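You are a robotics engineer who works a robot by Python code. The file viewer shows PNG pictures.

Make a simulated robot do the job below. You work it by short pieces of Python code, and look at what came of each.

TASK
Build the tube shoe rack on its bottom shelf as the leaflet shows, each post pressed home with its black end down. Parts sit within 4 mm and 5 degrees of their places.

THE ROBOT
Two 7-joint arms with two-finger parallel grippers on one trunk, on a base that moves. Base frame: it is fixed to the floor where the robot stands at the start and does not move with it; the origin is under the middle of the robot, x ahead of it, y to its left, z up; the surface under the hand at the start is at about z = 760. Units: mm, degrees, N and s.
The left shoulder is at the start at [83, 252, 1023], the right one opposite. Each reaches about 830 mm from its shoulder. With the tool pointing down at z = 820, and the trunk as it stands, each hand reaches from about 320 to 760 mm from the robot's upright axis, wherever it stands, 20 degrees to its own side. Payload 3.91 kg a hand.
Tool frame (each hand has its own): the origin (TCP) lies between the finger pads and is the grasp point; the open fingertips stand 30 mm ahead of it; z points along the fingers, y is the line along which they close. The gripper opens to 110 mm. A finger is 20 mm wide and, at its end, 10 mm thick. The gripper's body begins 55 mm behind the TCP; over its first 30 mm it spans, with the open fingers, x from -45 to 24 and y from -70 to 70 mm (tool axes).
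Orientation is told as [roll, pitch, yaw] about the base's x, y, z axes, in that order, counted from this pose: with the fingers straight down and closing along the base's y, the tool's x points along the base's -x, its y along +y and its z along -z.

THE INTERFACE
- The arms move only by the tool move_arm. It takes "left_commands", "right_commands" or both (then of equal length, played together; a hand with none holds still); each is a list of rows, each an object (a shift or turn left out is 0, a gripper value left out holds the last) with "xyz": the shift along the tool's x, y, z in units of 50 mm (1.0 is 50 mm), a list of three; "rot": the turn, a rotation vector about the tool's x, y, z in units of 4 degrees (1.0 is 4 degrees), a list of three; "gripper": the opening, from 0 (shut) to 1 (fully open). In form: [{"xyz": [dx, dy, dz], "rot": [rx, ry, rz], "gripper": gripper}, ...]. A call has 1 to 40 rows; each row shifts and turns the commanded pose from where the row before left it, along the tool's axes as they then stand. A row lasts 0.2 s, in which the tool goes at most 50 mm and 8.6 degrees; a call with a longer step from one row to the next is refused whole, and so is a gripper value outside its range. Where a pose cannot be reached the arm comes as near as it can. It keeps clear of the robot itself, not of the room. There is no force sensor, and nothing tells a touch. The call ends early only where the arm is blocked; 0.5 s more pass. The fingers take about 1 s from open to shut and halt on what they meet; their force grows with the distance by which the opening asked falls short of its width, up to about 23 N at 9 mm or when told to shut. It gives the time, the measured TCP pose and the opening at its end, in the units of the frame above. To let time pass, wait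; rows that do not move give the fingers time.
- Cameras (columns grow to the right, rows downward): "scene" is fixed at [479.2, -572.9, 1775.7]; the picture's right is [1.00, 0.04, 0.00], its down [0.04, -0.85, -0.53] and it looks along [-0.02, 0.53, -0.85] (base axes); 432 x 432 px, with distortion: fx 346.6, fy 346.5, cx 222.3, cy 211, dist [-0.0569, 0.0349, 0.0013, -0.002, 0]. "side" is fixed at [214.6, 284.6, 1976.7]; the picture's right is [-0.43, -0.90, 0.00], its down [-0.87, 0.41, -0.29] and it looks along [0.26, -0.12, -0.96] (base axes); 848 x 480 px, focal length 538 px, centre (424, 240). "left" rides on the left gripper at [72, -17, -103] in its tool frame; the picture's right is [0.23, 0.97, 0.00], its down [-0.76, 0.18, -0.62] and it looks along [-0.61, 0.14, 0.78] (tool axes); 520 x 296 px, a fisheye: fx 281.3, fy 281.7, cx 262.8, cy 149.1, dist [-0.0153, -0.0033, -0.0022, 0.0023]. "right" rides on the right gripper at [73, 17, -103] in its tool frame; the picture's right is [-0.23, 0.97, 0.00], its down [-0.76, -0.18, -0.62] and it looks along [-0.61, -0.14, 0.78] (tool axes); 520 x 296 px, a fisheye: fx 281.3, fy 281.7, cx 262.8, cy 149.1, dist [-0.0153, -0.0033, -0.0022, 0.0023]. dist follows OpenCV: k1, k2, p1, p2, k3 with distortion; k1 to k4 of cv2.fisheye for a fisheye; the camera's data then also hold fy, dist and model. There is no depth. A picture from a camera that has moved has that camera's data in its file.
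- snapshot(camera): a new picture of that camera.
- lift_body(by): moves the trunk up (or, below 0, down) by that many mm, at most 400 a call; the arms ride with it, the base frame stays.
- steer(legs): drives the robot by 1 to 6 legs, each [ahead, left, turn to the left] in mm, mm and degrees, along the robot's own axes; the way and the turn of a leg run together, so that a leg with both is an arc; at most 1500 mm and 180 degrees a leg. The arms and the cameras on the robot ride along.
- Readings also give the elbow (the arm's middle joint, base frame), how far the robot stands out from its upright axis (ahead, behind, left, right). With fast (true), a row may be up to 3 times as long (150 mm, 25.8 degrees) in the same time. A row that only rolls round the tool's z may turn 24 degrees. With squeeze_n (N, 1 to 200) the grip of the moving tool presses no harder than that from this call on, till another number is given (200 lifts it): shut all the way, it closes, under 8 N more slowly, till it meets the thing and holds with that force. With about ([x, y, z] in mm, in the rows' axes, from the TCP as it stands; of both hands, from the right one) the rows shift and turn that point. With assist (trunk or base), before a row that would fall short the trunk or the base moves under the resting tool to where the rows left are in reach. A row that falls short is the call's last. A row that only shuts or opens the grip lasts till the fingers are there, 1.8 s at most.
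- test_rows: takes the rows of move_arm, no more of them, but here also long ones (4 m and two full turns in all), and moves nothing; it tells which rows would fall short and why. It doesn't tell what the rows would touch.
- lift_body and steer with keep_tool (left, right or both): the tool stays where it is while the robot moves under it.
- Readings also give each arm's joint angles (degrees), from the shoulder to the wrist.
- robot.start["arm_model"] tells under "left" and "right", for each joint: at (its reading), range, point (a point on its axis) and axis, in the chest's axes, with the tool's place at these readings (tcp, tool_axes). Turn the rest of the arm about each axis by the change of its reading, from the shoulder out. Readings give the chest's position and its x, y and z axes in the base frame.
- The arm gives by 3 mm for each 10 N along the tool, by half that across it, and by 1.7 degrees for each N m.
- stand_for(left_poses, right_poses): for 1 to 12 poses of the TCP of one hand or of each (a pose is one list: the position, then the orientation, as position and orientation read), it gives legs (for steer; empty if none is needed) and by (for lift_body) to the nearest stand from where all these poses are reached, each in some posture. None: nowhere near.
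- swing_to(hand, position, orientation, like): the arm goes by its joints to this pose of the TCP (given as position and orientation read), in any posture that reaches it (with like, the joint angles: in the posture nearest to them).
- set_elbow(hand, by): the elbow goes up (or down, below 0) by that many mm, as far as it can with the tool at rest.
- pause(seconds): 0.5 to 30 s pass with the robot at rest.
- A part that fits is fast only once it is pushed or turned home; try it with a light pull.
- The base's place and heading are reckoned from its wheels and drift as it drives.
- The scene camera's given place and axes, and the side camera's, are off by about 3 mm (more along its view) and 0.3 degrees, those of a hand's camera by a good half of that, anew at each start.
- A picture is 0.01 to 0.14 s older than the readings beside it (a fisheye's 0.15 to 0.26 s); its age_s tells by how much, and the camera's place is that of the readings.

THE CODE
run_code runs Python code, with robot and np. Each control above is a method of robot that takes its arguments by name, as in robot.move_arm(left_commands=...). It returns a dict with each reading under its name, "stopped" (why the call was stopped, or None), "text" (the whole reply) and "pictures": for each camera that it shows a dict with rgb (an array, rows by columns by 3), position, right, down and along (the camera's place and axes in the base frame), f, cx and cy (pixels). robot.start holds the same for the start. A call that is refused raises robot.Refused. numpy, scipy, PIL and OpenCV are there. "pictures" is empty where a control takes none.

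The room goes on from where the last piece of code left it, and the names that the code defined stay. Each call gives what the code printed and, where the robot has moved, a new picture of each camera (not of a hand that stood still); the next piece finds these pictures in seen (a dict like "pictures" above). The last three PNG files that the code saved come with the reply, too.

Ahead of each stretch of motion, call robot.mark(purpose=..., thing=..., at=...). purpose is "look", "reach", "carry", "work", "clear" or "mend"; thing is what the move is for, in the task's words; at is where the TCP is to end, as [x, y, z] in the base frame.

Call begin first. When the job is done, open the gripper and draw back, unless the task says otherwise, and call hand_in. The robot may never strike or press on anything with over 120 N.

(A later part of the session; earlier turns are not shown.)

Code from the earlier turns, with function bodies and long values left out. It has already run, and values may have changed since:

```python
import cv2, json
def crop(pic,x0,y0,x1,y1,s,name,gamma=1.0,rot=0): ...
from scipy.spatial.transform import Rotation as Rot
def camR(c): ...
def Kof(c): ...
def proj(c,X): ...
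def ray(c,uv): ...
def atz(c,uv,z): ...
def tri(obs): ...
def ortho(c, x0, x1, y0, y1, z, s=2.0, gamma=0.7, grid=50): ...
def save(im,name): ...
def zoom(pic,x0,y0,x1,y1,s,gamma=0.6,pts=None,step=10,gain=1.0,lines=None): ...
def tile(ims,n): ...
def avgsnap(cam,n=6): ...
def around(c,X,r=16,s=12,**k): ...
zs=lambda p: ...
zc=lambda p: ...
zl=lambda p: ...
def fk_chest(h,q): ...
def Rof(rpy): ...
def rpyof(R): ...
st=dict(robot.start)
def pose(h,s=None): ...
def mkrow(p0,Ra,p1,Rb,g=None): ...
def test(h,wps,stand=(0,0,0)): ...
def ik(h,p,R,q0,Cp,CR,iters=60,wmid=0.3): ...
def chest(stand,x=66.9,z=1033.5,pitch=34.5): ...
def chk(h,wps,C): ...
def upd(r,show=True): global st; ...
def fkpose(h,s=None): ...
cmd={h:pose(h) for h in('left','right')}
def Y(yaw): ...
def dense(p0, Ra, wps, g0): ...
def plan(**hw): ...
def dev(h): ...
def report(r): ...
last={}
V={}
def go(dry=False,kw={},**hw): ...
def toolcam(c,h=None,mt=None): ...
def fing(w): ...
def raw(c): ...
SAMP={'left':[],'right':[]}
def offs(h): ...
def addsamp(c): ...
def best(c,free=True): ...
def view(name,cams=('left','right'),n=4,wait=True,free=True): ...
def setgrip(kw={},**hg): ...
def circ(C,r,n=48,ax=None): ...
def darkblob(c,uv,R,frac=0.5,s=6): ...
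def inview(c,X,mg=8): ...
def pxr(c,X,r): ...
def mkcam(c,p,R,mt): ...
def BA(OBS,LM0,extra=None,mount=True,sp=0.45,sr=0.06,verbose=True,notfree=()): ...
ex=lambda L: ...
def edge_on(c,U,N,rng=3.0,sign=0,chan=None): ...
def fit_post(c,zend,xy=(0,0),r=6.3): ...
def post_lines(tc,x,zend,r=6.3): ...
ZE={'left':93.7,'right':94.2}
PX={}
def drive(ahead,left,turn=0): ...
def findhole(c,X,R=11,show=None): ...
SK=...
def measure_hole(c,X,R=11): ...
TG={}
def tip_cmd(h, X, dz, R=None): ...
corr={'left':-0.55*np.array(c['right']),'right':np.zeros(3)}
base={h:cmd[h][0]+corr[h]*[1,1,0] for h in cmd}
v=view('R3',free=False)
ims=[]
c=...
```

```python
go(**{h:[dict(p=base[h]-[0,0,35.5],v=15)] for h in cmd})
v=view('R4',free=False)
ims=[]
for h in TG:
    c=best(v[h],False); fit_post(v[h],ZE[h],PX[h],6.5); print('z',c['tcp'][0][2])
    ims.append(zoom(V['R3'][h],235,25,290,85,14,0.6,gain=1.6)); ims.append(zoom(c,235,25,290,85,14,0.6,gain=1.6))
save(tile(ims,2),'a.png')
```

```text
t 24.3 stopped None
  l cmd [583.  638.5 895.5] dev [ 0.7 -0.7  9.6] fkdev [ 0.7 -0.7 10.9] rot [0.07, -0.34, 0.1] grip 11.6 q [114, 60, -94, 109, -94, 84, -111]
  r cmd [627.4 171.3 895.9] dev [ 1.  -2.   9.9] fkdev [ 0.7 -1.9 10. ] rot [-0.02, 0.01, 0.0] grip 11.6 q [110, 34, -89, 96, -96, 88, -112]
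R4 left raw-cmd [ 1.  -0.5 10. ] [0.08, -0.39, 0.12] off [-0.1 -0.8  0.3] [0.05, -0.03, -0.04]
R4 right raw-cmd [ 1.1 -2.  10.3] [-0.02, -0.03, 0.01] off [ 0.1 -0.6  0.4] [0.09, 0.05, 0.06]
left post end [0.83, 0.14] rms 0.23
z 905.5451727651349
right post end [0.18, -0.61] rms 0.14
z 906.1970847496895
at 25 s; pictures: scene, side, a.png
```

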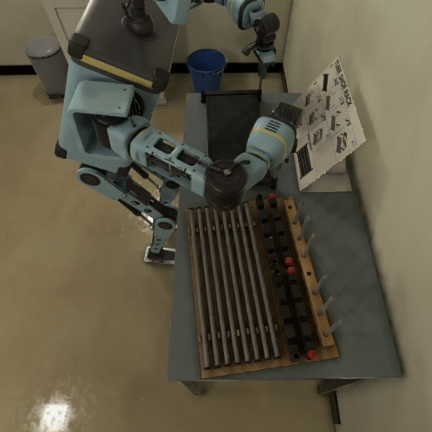

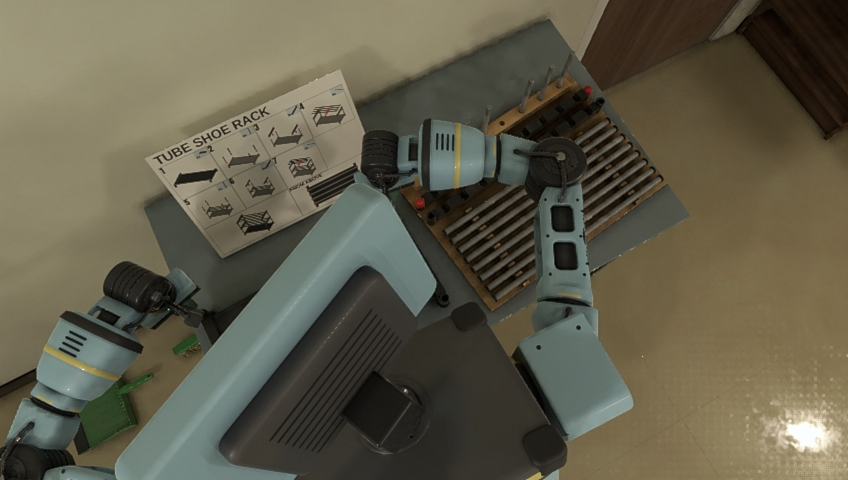

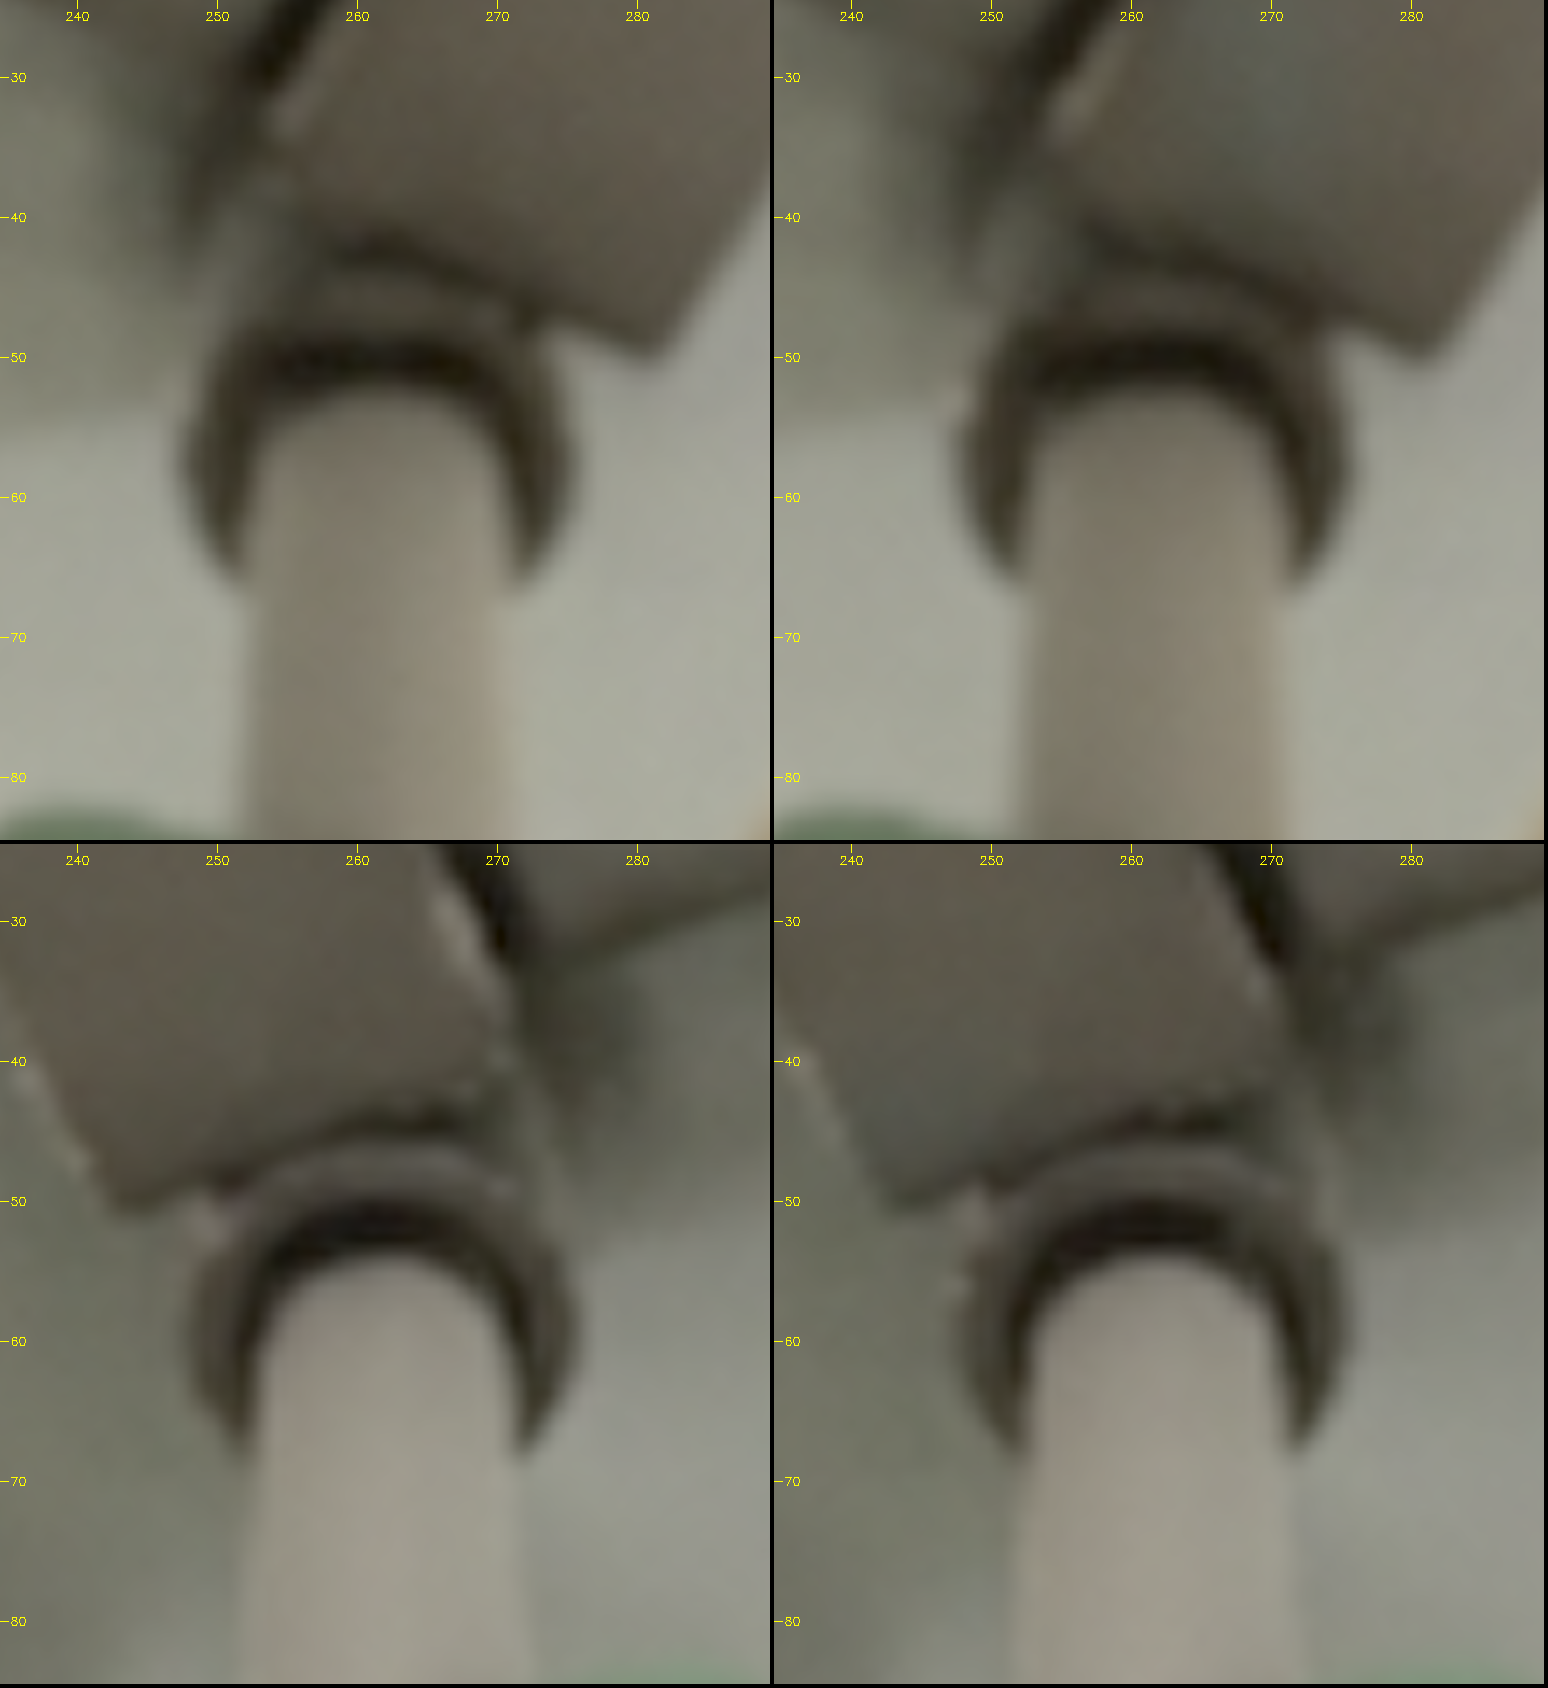

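```python
zn={h:best(V['R4'][h],False)['tcp'][0][2]-offs(h)[0][2] for h in cmd}; print(zn)
go(**{h:[dict(p=np.r_[base[h][:2],zn[h]+3],v=20)] for h in cmd})
v=view('R5',free=False)
ims=[]
def shift(a,b,box):
    x0,y0,x1,y1=box; g=lambda c:cv2.GaussianBlur(cv2.cvtColor(c['rgb'].astype(np.float32),cv2.COLOR_RGB2GRAY),(0,0),0.6)
    A=g(a); B=g(b); M=np.float32([[1,0,x0],[0,1,y0]])
    cc,M=cv2.findTransformECC(A[y0:y1,x0:x1],B,M,cv2.MOTION_TRANSLATION,(3,100,1e-5),None,1); return np.round(M[:,2]-[x0,y0],2).tolist(),round(cc,3)
for h,box in(('left',(272,35,290,66)),('right',(235,35,252,66))):
    c=best(v[h],False); fit_post(v[h],ZE[h],PX[h],6.5); print('z',c['tcp'][0][2],'socket shift',shift(V['R4'][h],v[h],box))
    ims.append(zoom(V['R4'][h],235,25,290,85,14,0.6,gain=1.6)); ims.append(zoom(c,235,25,290,85,14,0.6,gain=1.6))
save(tile(ims,2),'a.png')
```

```text
{'left': np.float64(905.2066061981782), 'right': np.float64(905.8066826492495)}
t 26.1 stopped None
  l cmd [583.  638.5 908.2] dev [ 0.2 -1.1  0.8] fkdev [-0.3 -0.2  1.2] rot [0.17, -0.62, 0.1] grip 11.6 q [114, 60, -94, 110, -94, 85, -110]
  r cmd [627.4 171.3 908.8] dev [ 0.1 -1.6 -0.5] fkdev [-0.4 -0.4  1. ] rot [-0.05, -0.29, 0.0] grip 11.6 q [111, 34, -89, 98, -96, 88, -112]
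R5 left raw-cmd [ 0.2 -1.3  0.6] [0.18, -0.58, 0.14] off [-0.1 -0.8  0.3] [0.05, -0.03, -0.04]
R5 right raw-cmd [ 0.4 -1.6 -0.5] [-0.03, -0.3, 0.04] off [ 0.1 -0.6  0.4] [0.09, 0.05, 0.06]
left post end [0.78, 0.08] rms 0.18
z 908.7885354772151 socket shift ([-0.17, -0.06], 0.999)
right post end [0.16, -0.52] rms 0.10
z 908.2643115612965 socket shift ([0.26, 0.01], 0.984)
at 27 s; pictures: scene, side, a.png
```

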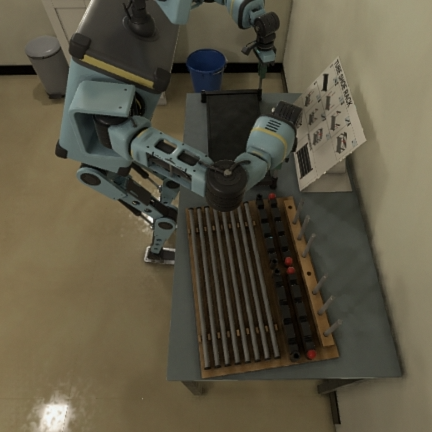

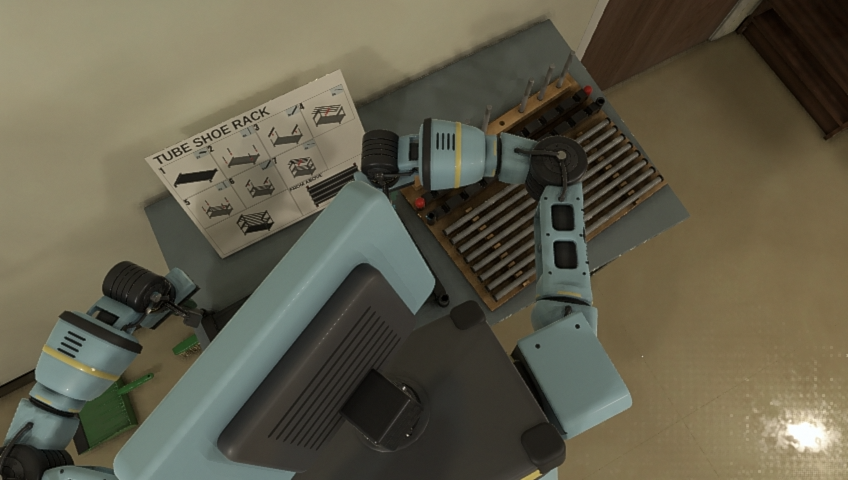

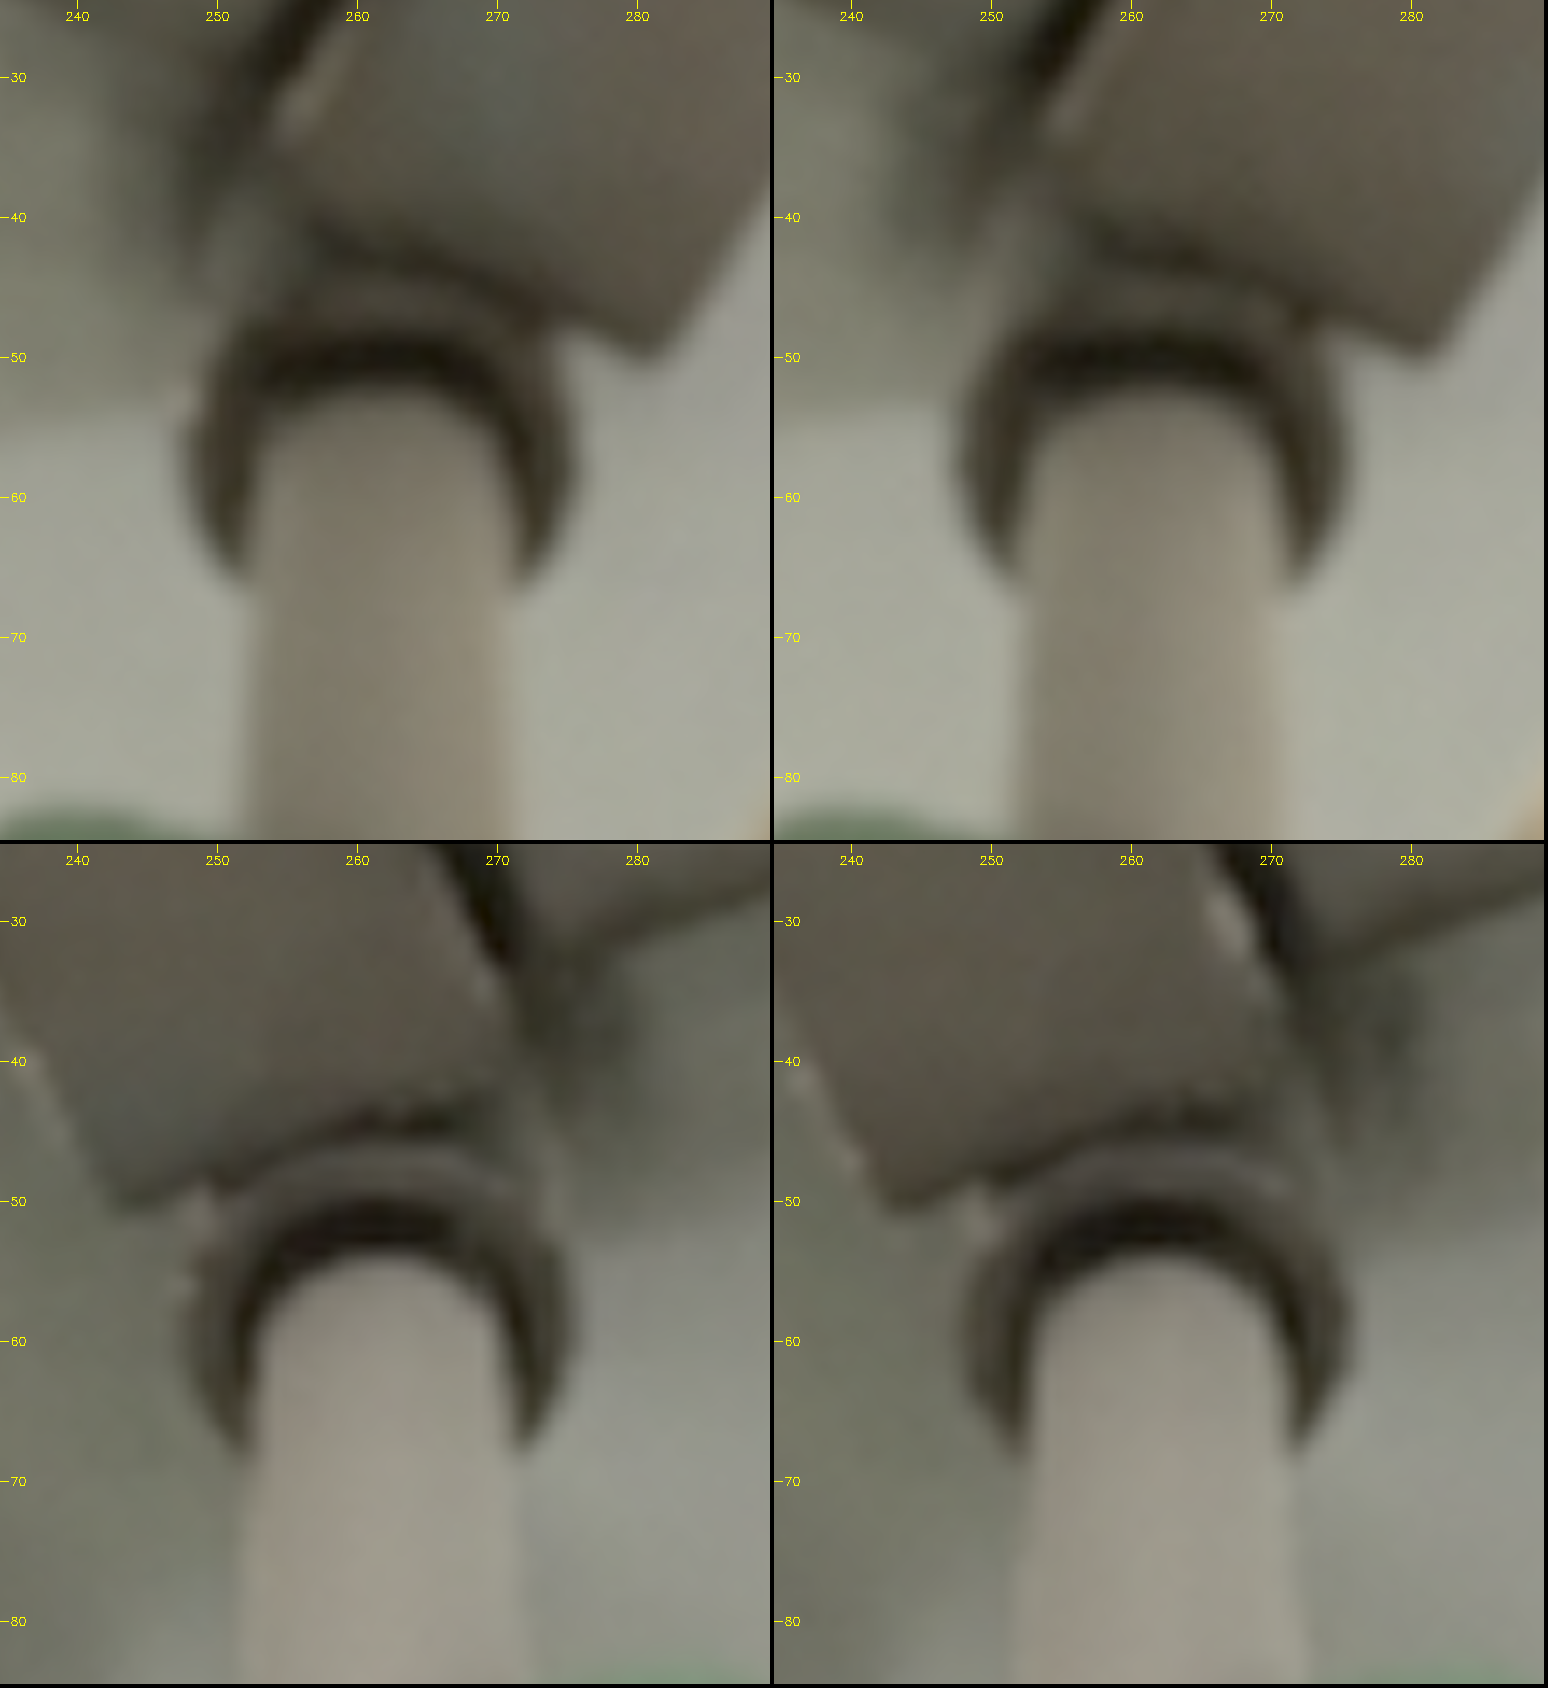

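```python
go(**{h:[dict(p=np.r_[base[h][:2]+[0.6,0],zn[h]-0.5],v=15)] for h in cmd})
robot.mark(purpose='clear',thing='posts',at=[583,638,1005])
setgrip(left=0.42,right=0.42)
go(**{h:[dict(p=np.r_[cmd[h][0][:2],1005],v=160)] for h in cmd})
v=view('R6')
ims=[]
for h in TG:
    c=best(v[h]); ims.append(zoom(c,225,10,305,110,9,0.6,gain=1.5,lines=[proj(c,circ(TG[h],10)),proj(c,circ(TG[h]+[0,0,139],6.5))]))
save(tile(ims,2),'a.png')
```

```text
t 27.2 stopped None
  l cmd [583.6 638.5 904.7] dev [ 0.5 -0.3  1.2] fkdev [0.1 0.1 1.2] rot [0.22, -0.18, 0.1] grip 11.6 q [114, 60, -94, 109, -94, 84, -110]
  r cmd [628.  171.3 905.3] dev [ 1.1 -1.7  0.3] fkdev [-0.1 -0.9  0.8] rot [-0.02, 0.01, 0.0] grip 11.6 q [110, 34, -89, 97, -96, 88, -112]
t 27.7 stopped None
  l cmd [583.6 638.5 904.7] dev [-0.3 -1.7  0.5] fkdev [-0.8 -1.3  1.4] rot [0.26, -0.27, 0.1] grip 46.7 q [114, 60, -94, 110, -94, 84, -110]
  r cmd [628.  171.3 905.3] dev [ 0.9 -0.5  0.3] fkdev [-0.2  0.4  0.8] rot [-0.12, 0.02, 0.1] grip 46.8 q [110, 34, -89, 97, -96, 88, -112]
t 29.3 stopped None
  l cmd [ 583.6  638.5 1005. ] dev [ 0.6 -2.2 -0.2] fkdev [-0.2 -1.9  0.9] rot [0.22, -0.18, 0.1] grip 46.7 q [123, 60, -89, 109, -85, 96, -110]
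  r cmd [ 628.   171.3 1005. ] dev [ 0.6 -0.7  0.3] fkdev [ 0.1 -1.   0.7] rot [0.08, 0.1, 0.0] grip 46.8 q [119, 34, -83, 97, -87, 98, -112]
R6 left raw-cmd [ 0.6 -1.8  0.1] [0.19, -0.21, 0.08] off [ 0.1 -1.   0.3] [0.08, -0.07, -0.01]
R6 right raw-cmd [ 0.4 -0.8  0.4] [-0.02, 0.07, -0.0] off [ 0.2 -0.6  0.4] [0.07, 0.05, 0.05]
at 30 s; pictures: scene, right, left, side, a.png
```

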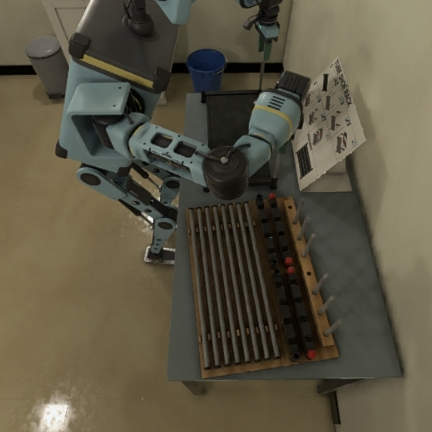

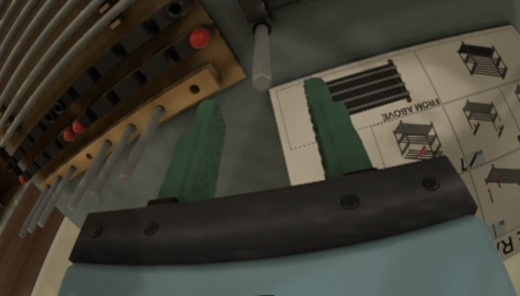

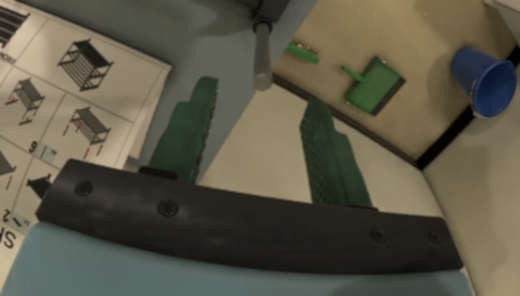

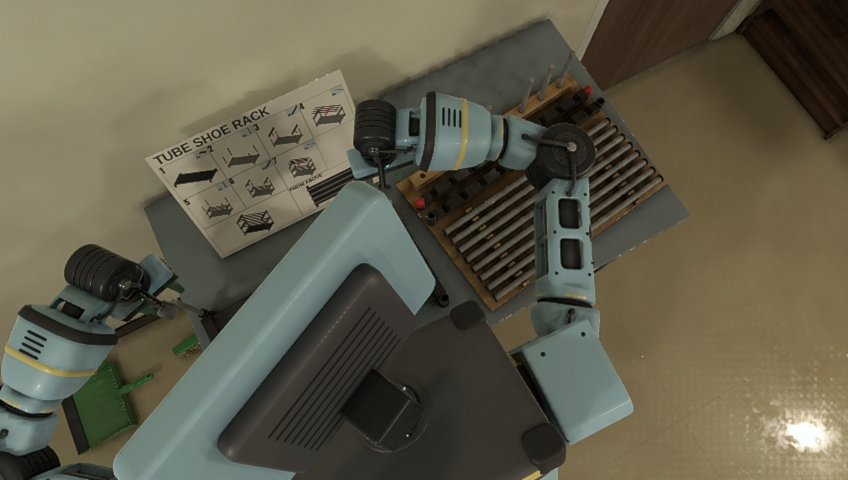

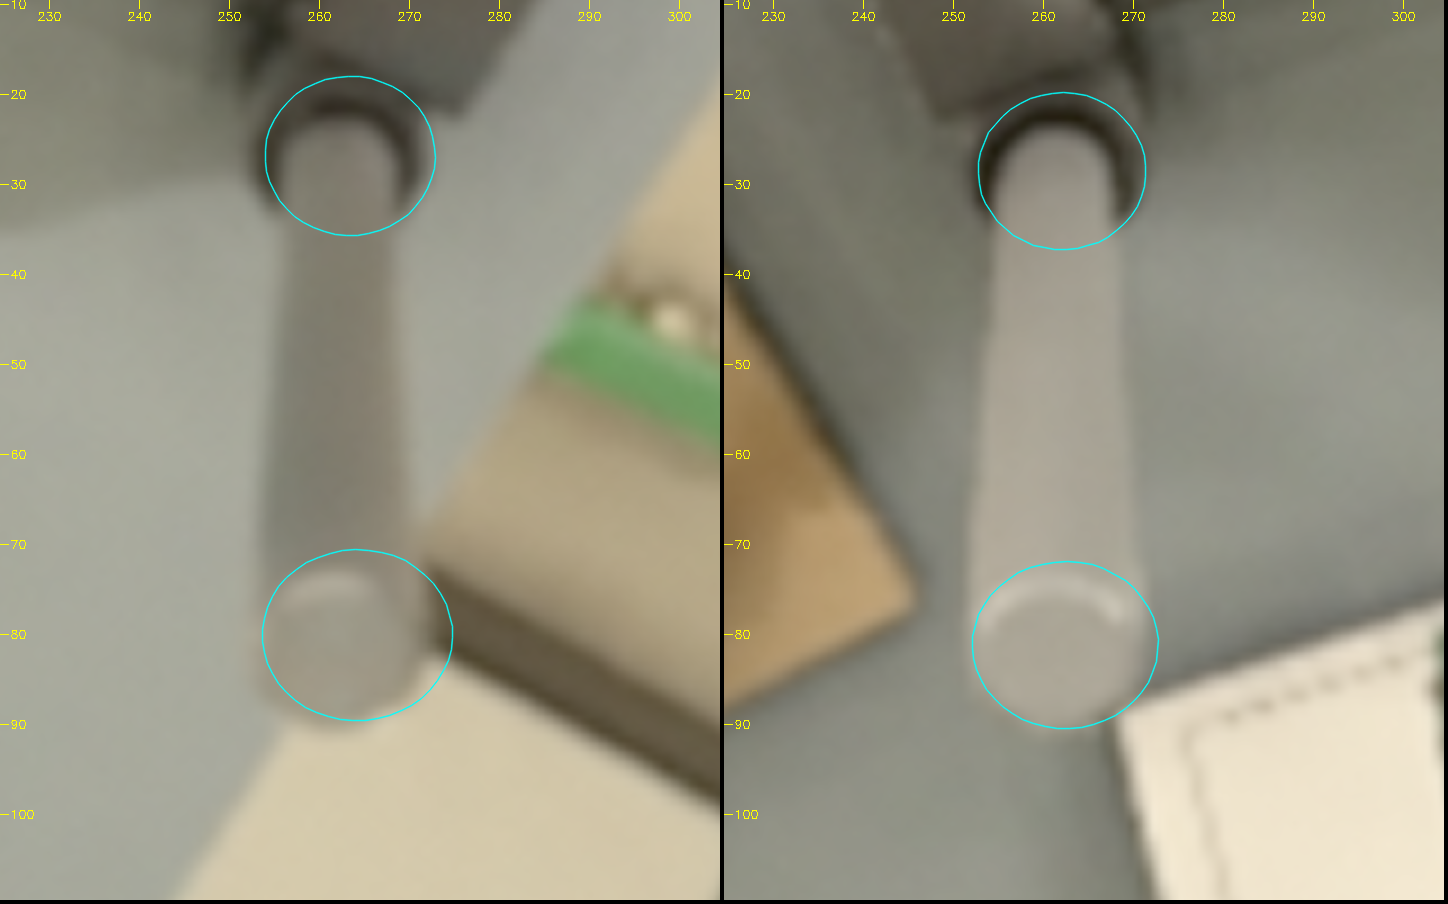

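```python
PH=[np.array([678.9,68.4,0])+i*(np.array([722.2,-168,0])-[678.9,68.4,0])/4 for i in range(8)]
robot.mark(purpose='reach',thing='posts',at=[690,9,883])
drive(20,-478)
go(left=[dict(p=PH[1]+[0,0,983],R=Y(20),g=0.42)],right=[dict(p=PH[5]+[0,0,983],R=Y(-5),g=0.42)])
v=view('T4')
def show_posts(v,XY,z0=789.6,z1=924,name='a.png',box=(215,0,315,110),s=8):
    save(tile([zoom(best(v[h]),*box,s,0.6,gain=1.5,lines=[proj(best(v[h]),circ([XY[h][0],XY[h][1],z],6.5)) for z in(z0,z1)]) for h in XY],2),name)
show_posts(v,{'left':PH[1],'right':PH[5]})
```

```text
base [ 129.7 -153.5    0.2]
t 34.4 stopped None
  l cmd [ 604.2  163.6 1005.3] dev [-0.  -0.4  0.8] fkdev [ 1.  -0.7  0.6] rot [0.14, -0.11, 0.05] grip 46.7 q [123, 60, -89, 109, -85, 96, -110]
  r cmd [ 651.8 -302.9 1005.4] dev [-0.7  0.1 -0.6] fkdev [ 0.8 -0.4  0. ] rot [-0.09, -0.05, -0.12] grip 46.8 q [119, 34, -83, 97, -88, 97, -112]
t 36.3 stopped None
  l cmd [689.7   9.3 983. ] dev [ 0.2 -0.4 -0.6] fkdev [ 0.4  0.8 -0.2] rot [0.19, 0.07, 0.0] grip 46.7 q [120, 30, -90, 86, -87, 92, -104]
  r cmd [ 733.  -227.1  983. ] dev [-0.5  0.6 -1.1] fkdev [-0.4  0.3 -1.4] rot [-0.1, 0.01, -0.1] grip 46.8 q [117, 14, -85, 67, -91, 95, -122]
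T4 left raw-cmd [-0.3 -0.  -0.2] [0.24, -0.05, -0.1] off [-0.1 -0.  -0.1] [0.08, -0.02, -0.03]
T4 right raw-cmd [-1.   0.2 -0.6] [-0.08, -0.01, -0.12] off [-0.3  0.1 -0.2] [-0.03, -0.0, -0.04]
at 37 s; pictures: scene, right, left, side, a.png
```

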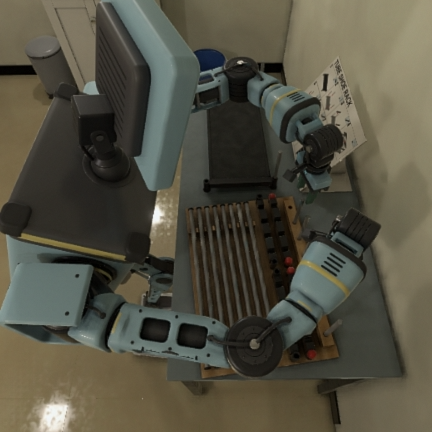

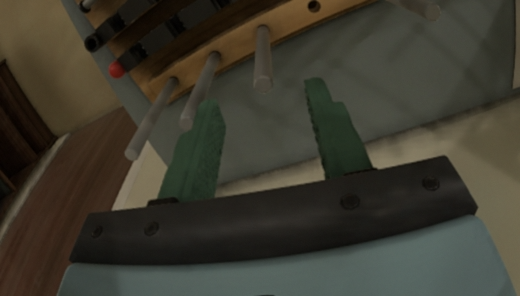

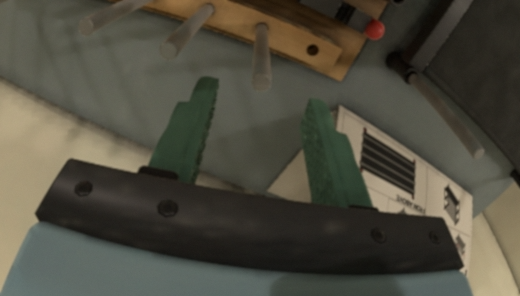

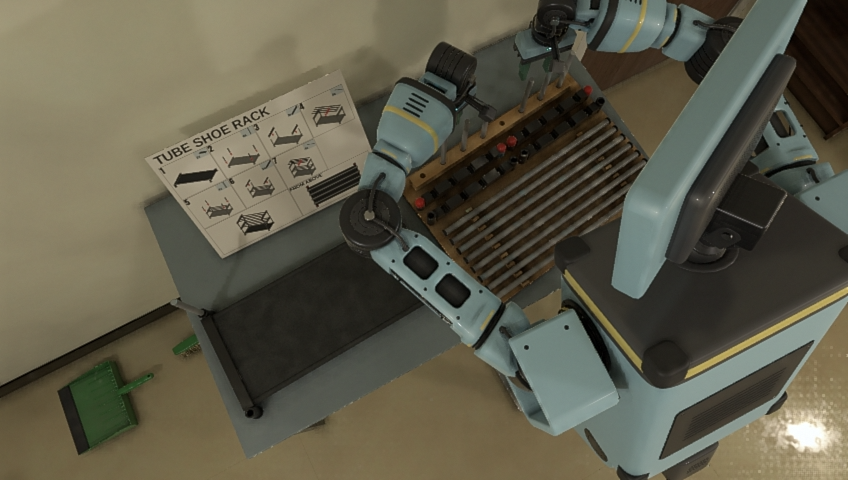

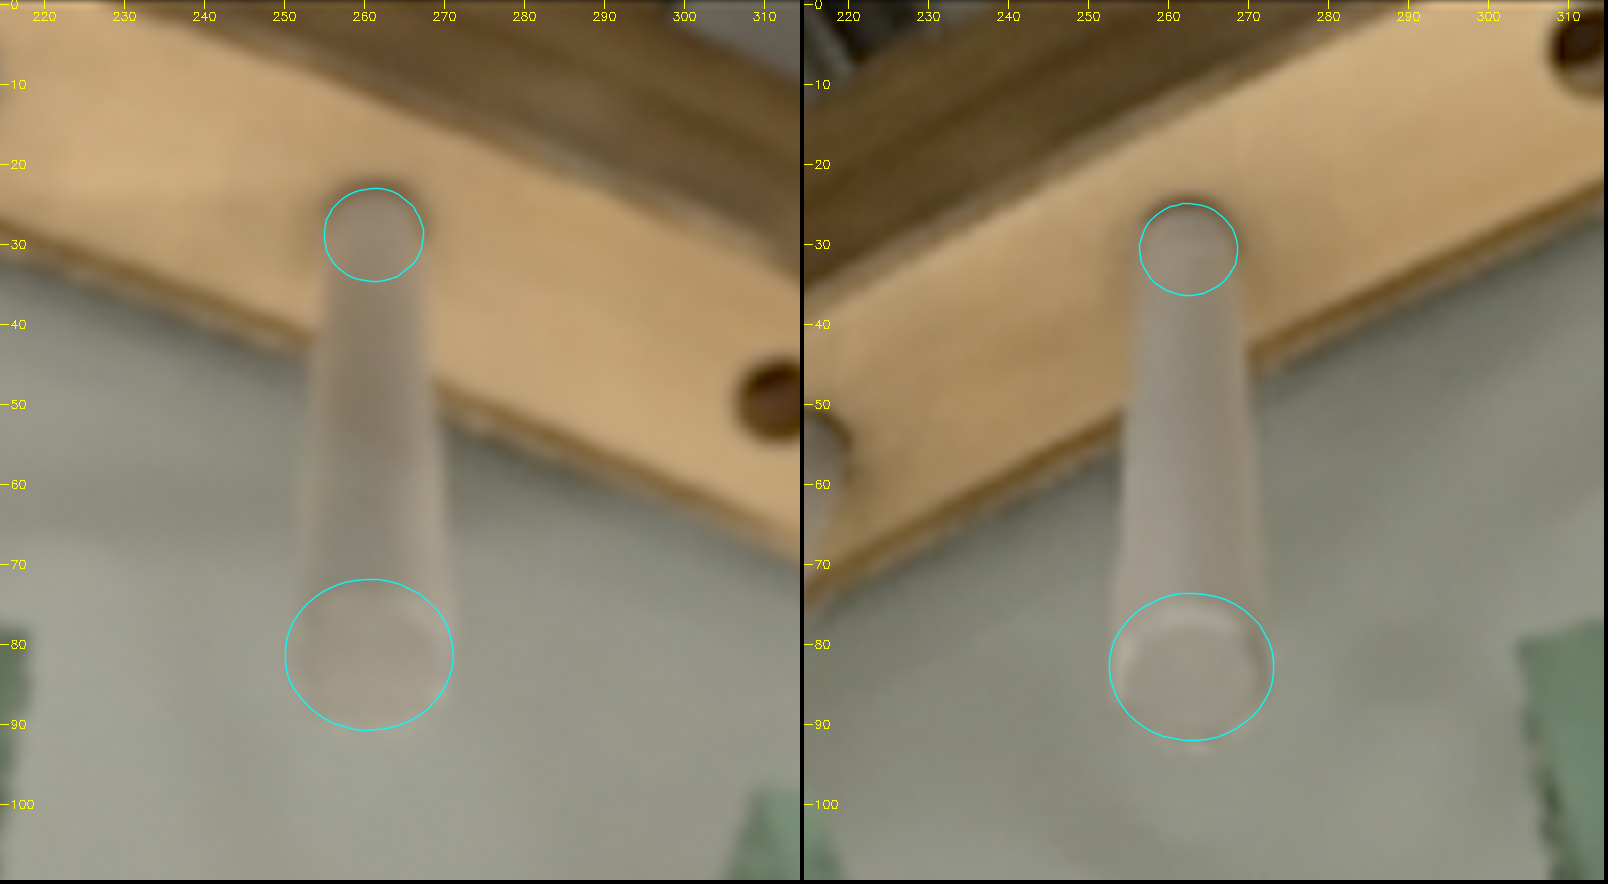

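```python
def pick_posts(XY):
    go(**{h:[dict(p=np.r_[XY[h][:2],883.5]-offs(h)[0],v=150,g=0.3)] for h in XY})
    setgrip(**{h:0 for h in XY})
pick_posts({'left':PH[1],'right':PH[5]})
assert all(10<st[h+'_grip_width']<13 for h in cmd)
robot.mark(purpose='carry',thing='posts',at=[345,620,900])
pl,pr=cmd['left'][0],cmd['right'][0]
go(left=[dict(p=pl+[0,0,33],v=80),dict(p=pl+[0,0,82],v=150,r=35),dict(p=[485,112,965],v=220)],
   right=[dict(p=pr+[0,0,33],v=80),dict(p=pr+[0,0,82],v=150,r=35),dict(p=[640,-245,965],v=220,r=50),dict(p=[530,-356,965],v=220)])
v=view('T5')
ZE={'left':91.0,'right':91.0}
def post_sheet(v,name='a.png'):
    ims=[]
    for h in ZE:
        c=v[h]; PX[h]=fit_post(c,ZE[h],(1,0),6.4); tc=toolcam(c)
        ims.append(zoom(c,240,30,285,100,11,0.6,gain=1.5,lines=[proj(tc,circ([PX[h][0],PX[h][1],z],r)) for z,r in((ZE[h],6.4),(ZE[h]+27,6))]))
    save(tile(ims,2),name)
post_sheet(v)
```

```text
t 38.5 stopped None
  l cmd [689.8   9.3 883.6] dev [-1.6  0.1 -0.8] fkdev [0.  0.9 0.9] rot [0.36, -0.4, -0.1] grip 33.1 q [111, 30, -94, 86, -95, 84, -104]
  r cmd [ 733.4 -227.2  883.7] dev [-0.5 -1.   0.9] fkdev [-0.4  0.8 -0.1] rot [-0.19, 0.12, -0.1] grip 32.9 q [109, 14, -89, 66, -96, 86, -122]
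t 39.3 stopped None
  l cmd [689.8   9.3 883.6] dev [-1.6  0.2 -0.6] fkdev [-0.2  0.7  0.9] rot [0.36, -0.4, -0.1] grip 11.4 q [111, 30, -94, 86, -94, 84, -104]
  r cmd [ 733.4 -227.2  883.7] dev [-0.5 -0.9  1. ] fkdev [-0.7  1.2 -0. ] rot [-0.2, 0.02, -0.1] grip 11.8 q [109, 14, -89, 66, -96, 86, -122]
t 42.2 stopped None
  l cmd [485. 112. 965.] dev [-1.3 -0.4  0.2] fkdev [-1.  -1.   0.1] rot [0.38, 0.14, -0.1] grip 11.4 q [118, 65, -89, 136, -88, 92, -89]
  r cmd [ 530. -356.  965.] dev [-1.8  1.1  0.6] fkdev [-2.8  0.7  0.1] rot [-0.19, 0.12, -0.1] grip 11.7 q [113, 52, -83, 127, -89, 95, -99]
T5 left raw-cmd [-0.5 -0.5 -0.5] [0.36, -0.03, -0.06] off [-0.2 -0.1 -0.2] [0.15, -0.02, -0.04]
T5 right raw-cmd [-1.4  1.2  0.4] [-0.18, 0.12, -0.09] off [-0.6  0.4 -0.1] [-0.07, 0.03, -0.05]
left post end [0.6, -0.28] rms 0.11
right post end [0.02, -0.1] rms 0.30
at 43 s; pictures: scene, right, left, side, a.png
```

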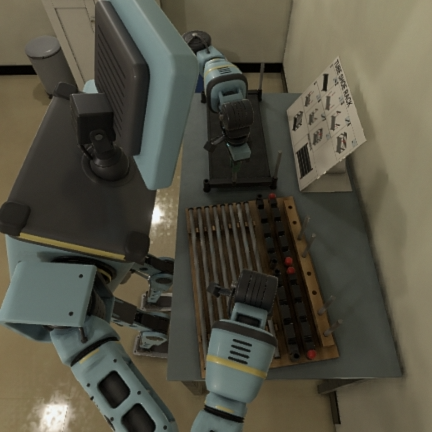

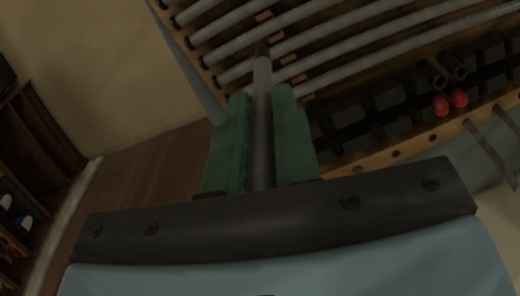

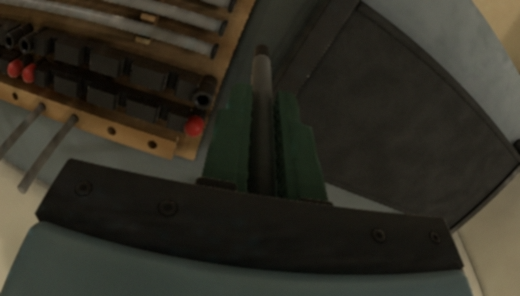

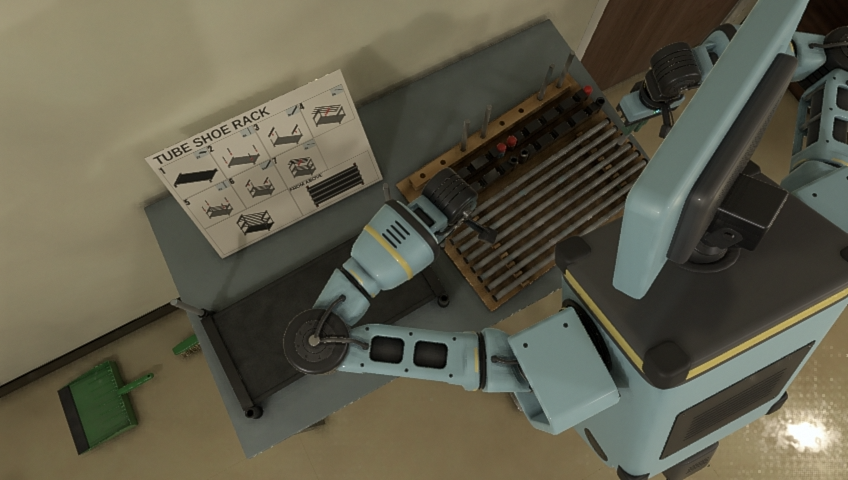

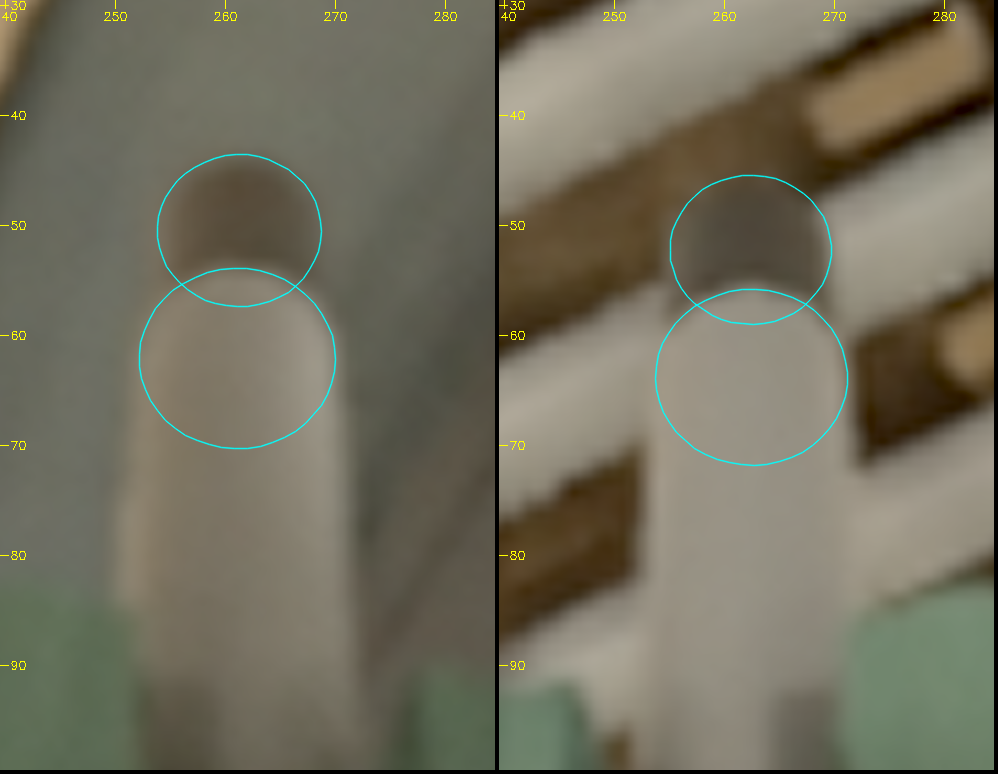

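```python
def offs(h):
    S_=SAMP[h]
    if not S_: return np.zeros(3),np.zeros(3)
    n=len(S_); w=0.85**np.arange(n)[::-1]; wr=0.45**np.arange(n)[::-1]
    return np.average([s[0] for s in S_],0,w),np.average([s[1] for s in S_],0,wr)
def Rc(h,R): return Rot.from_rotvec(-offs(h)[1],degrees=True).as_matrix()@R
drive(-140,481)
v=view('R7')
TG={}; ims=[]
for h,k in(('left','NL'),('right','NR')):
    c=best(v[h]); X=SK[k]+[-2,-5,0]; X,r=measure_hole(c,X,14); X,r=measure_hole(c,X); TG[h]=X; print(h,X,r)
    ims.append(zoom(c,235,10,315,90,10,0.6,gain=1.6,lines=[proj(c,circ(X,10)),proj(c,circ(X,6.2))]))
d=TG['left']-TG['right']; print(np.linalg.norm(d),np.degrees(np.arctan2(-d[0],d[1])))
save(tile(ims,2),'a.png')
```

```text
base [-12.1 326.8   0.4]
t 47.7 stopped None
  l cmd [342.4 593.  964.8] dev [-0.  -0.7  0.8] fkdev [-0.6 -1.1 -0.6] rot [0.08, -0.06, -0.0] grip 11.5 q [118, 65, -89, 136, -88, 92, -89]
  r cmd [388.3 125.7 965. ] dev [-0.7  0.7 -0.2] fkdev [-0.6  0.4 -0.1] rot [0.03, -0.05, -0.08] grip 11.7 q [113, 52, -83, 127, -89, 95, -99]
R7 left raw-cmd [ 0.  -0.4  0.2] [0.03, -0.02, 0.04] off [ 0.  -0.2  0.1] [0.02, -0.01, 0.02]
R7 right raw-cmd [-0.8  0.6  0.1] [0.03, 0.08, 0.0] off [-0.3  0.2  0. ] [0.02, 0.05, 0.0]
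left [342.8 619.  808. ] 6.091161295229494
right [389.4 151.3 808. ] 6.295844217461627
470.02885547707626 5.690469854939469
at 48 s; pictures: scene, right, left, side, a.png
```

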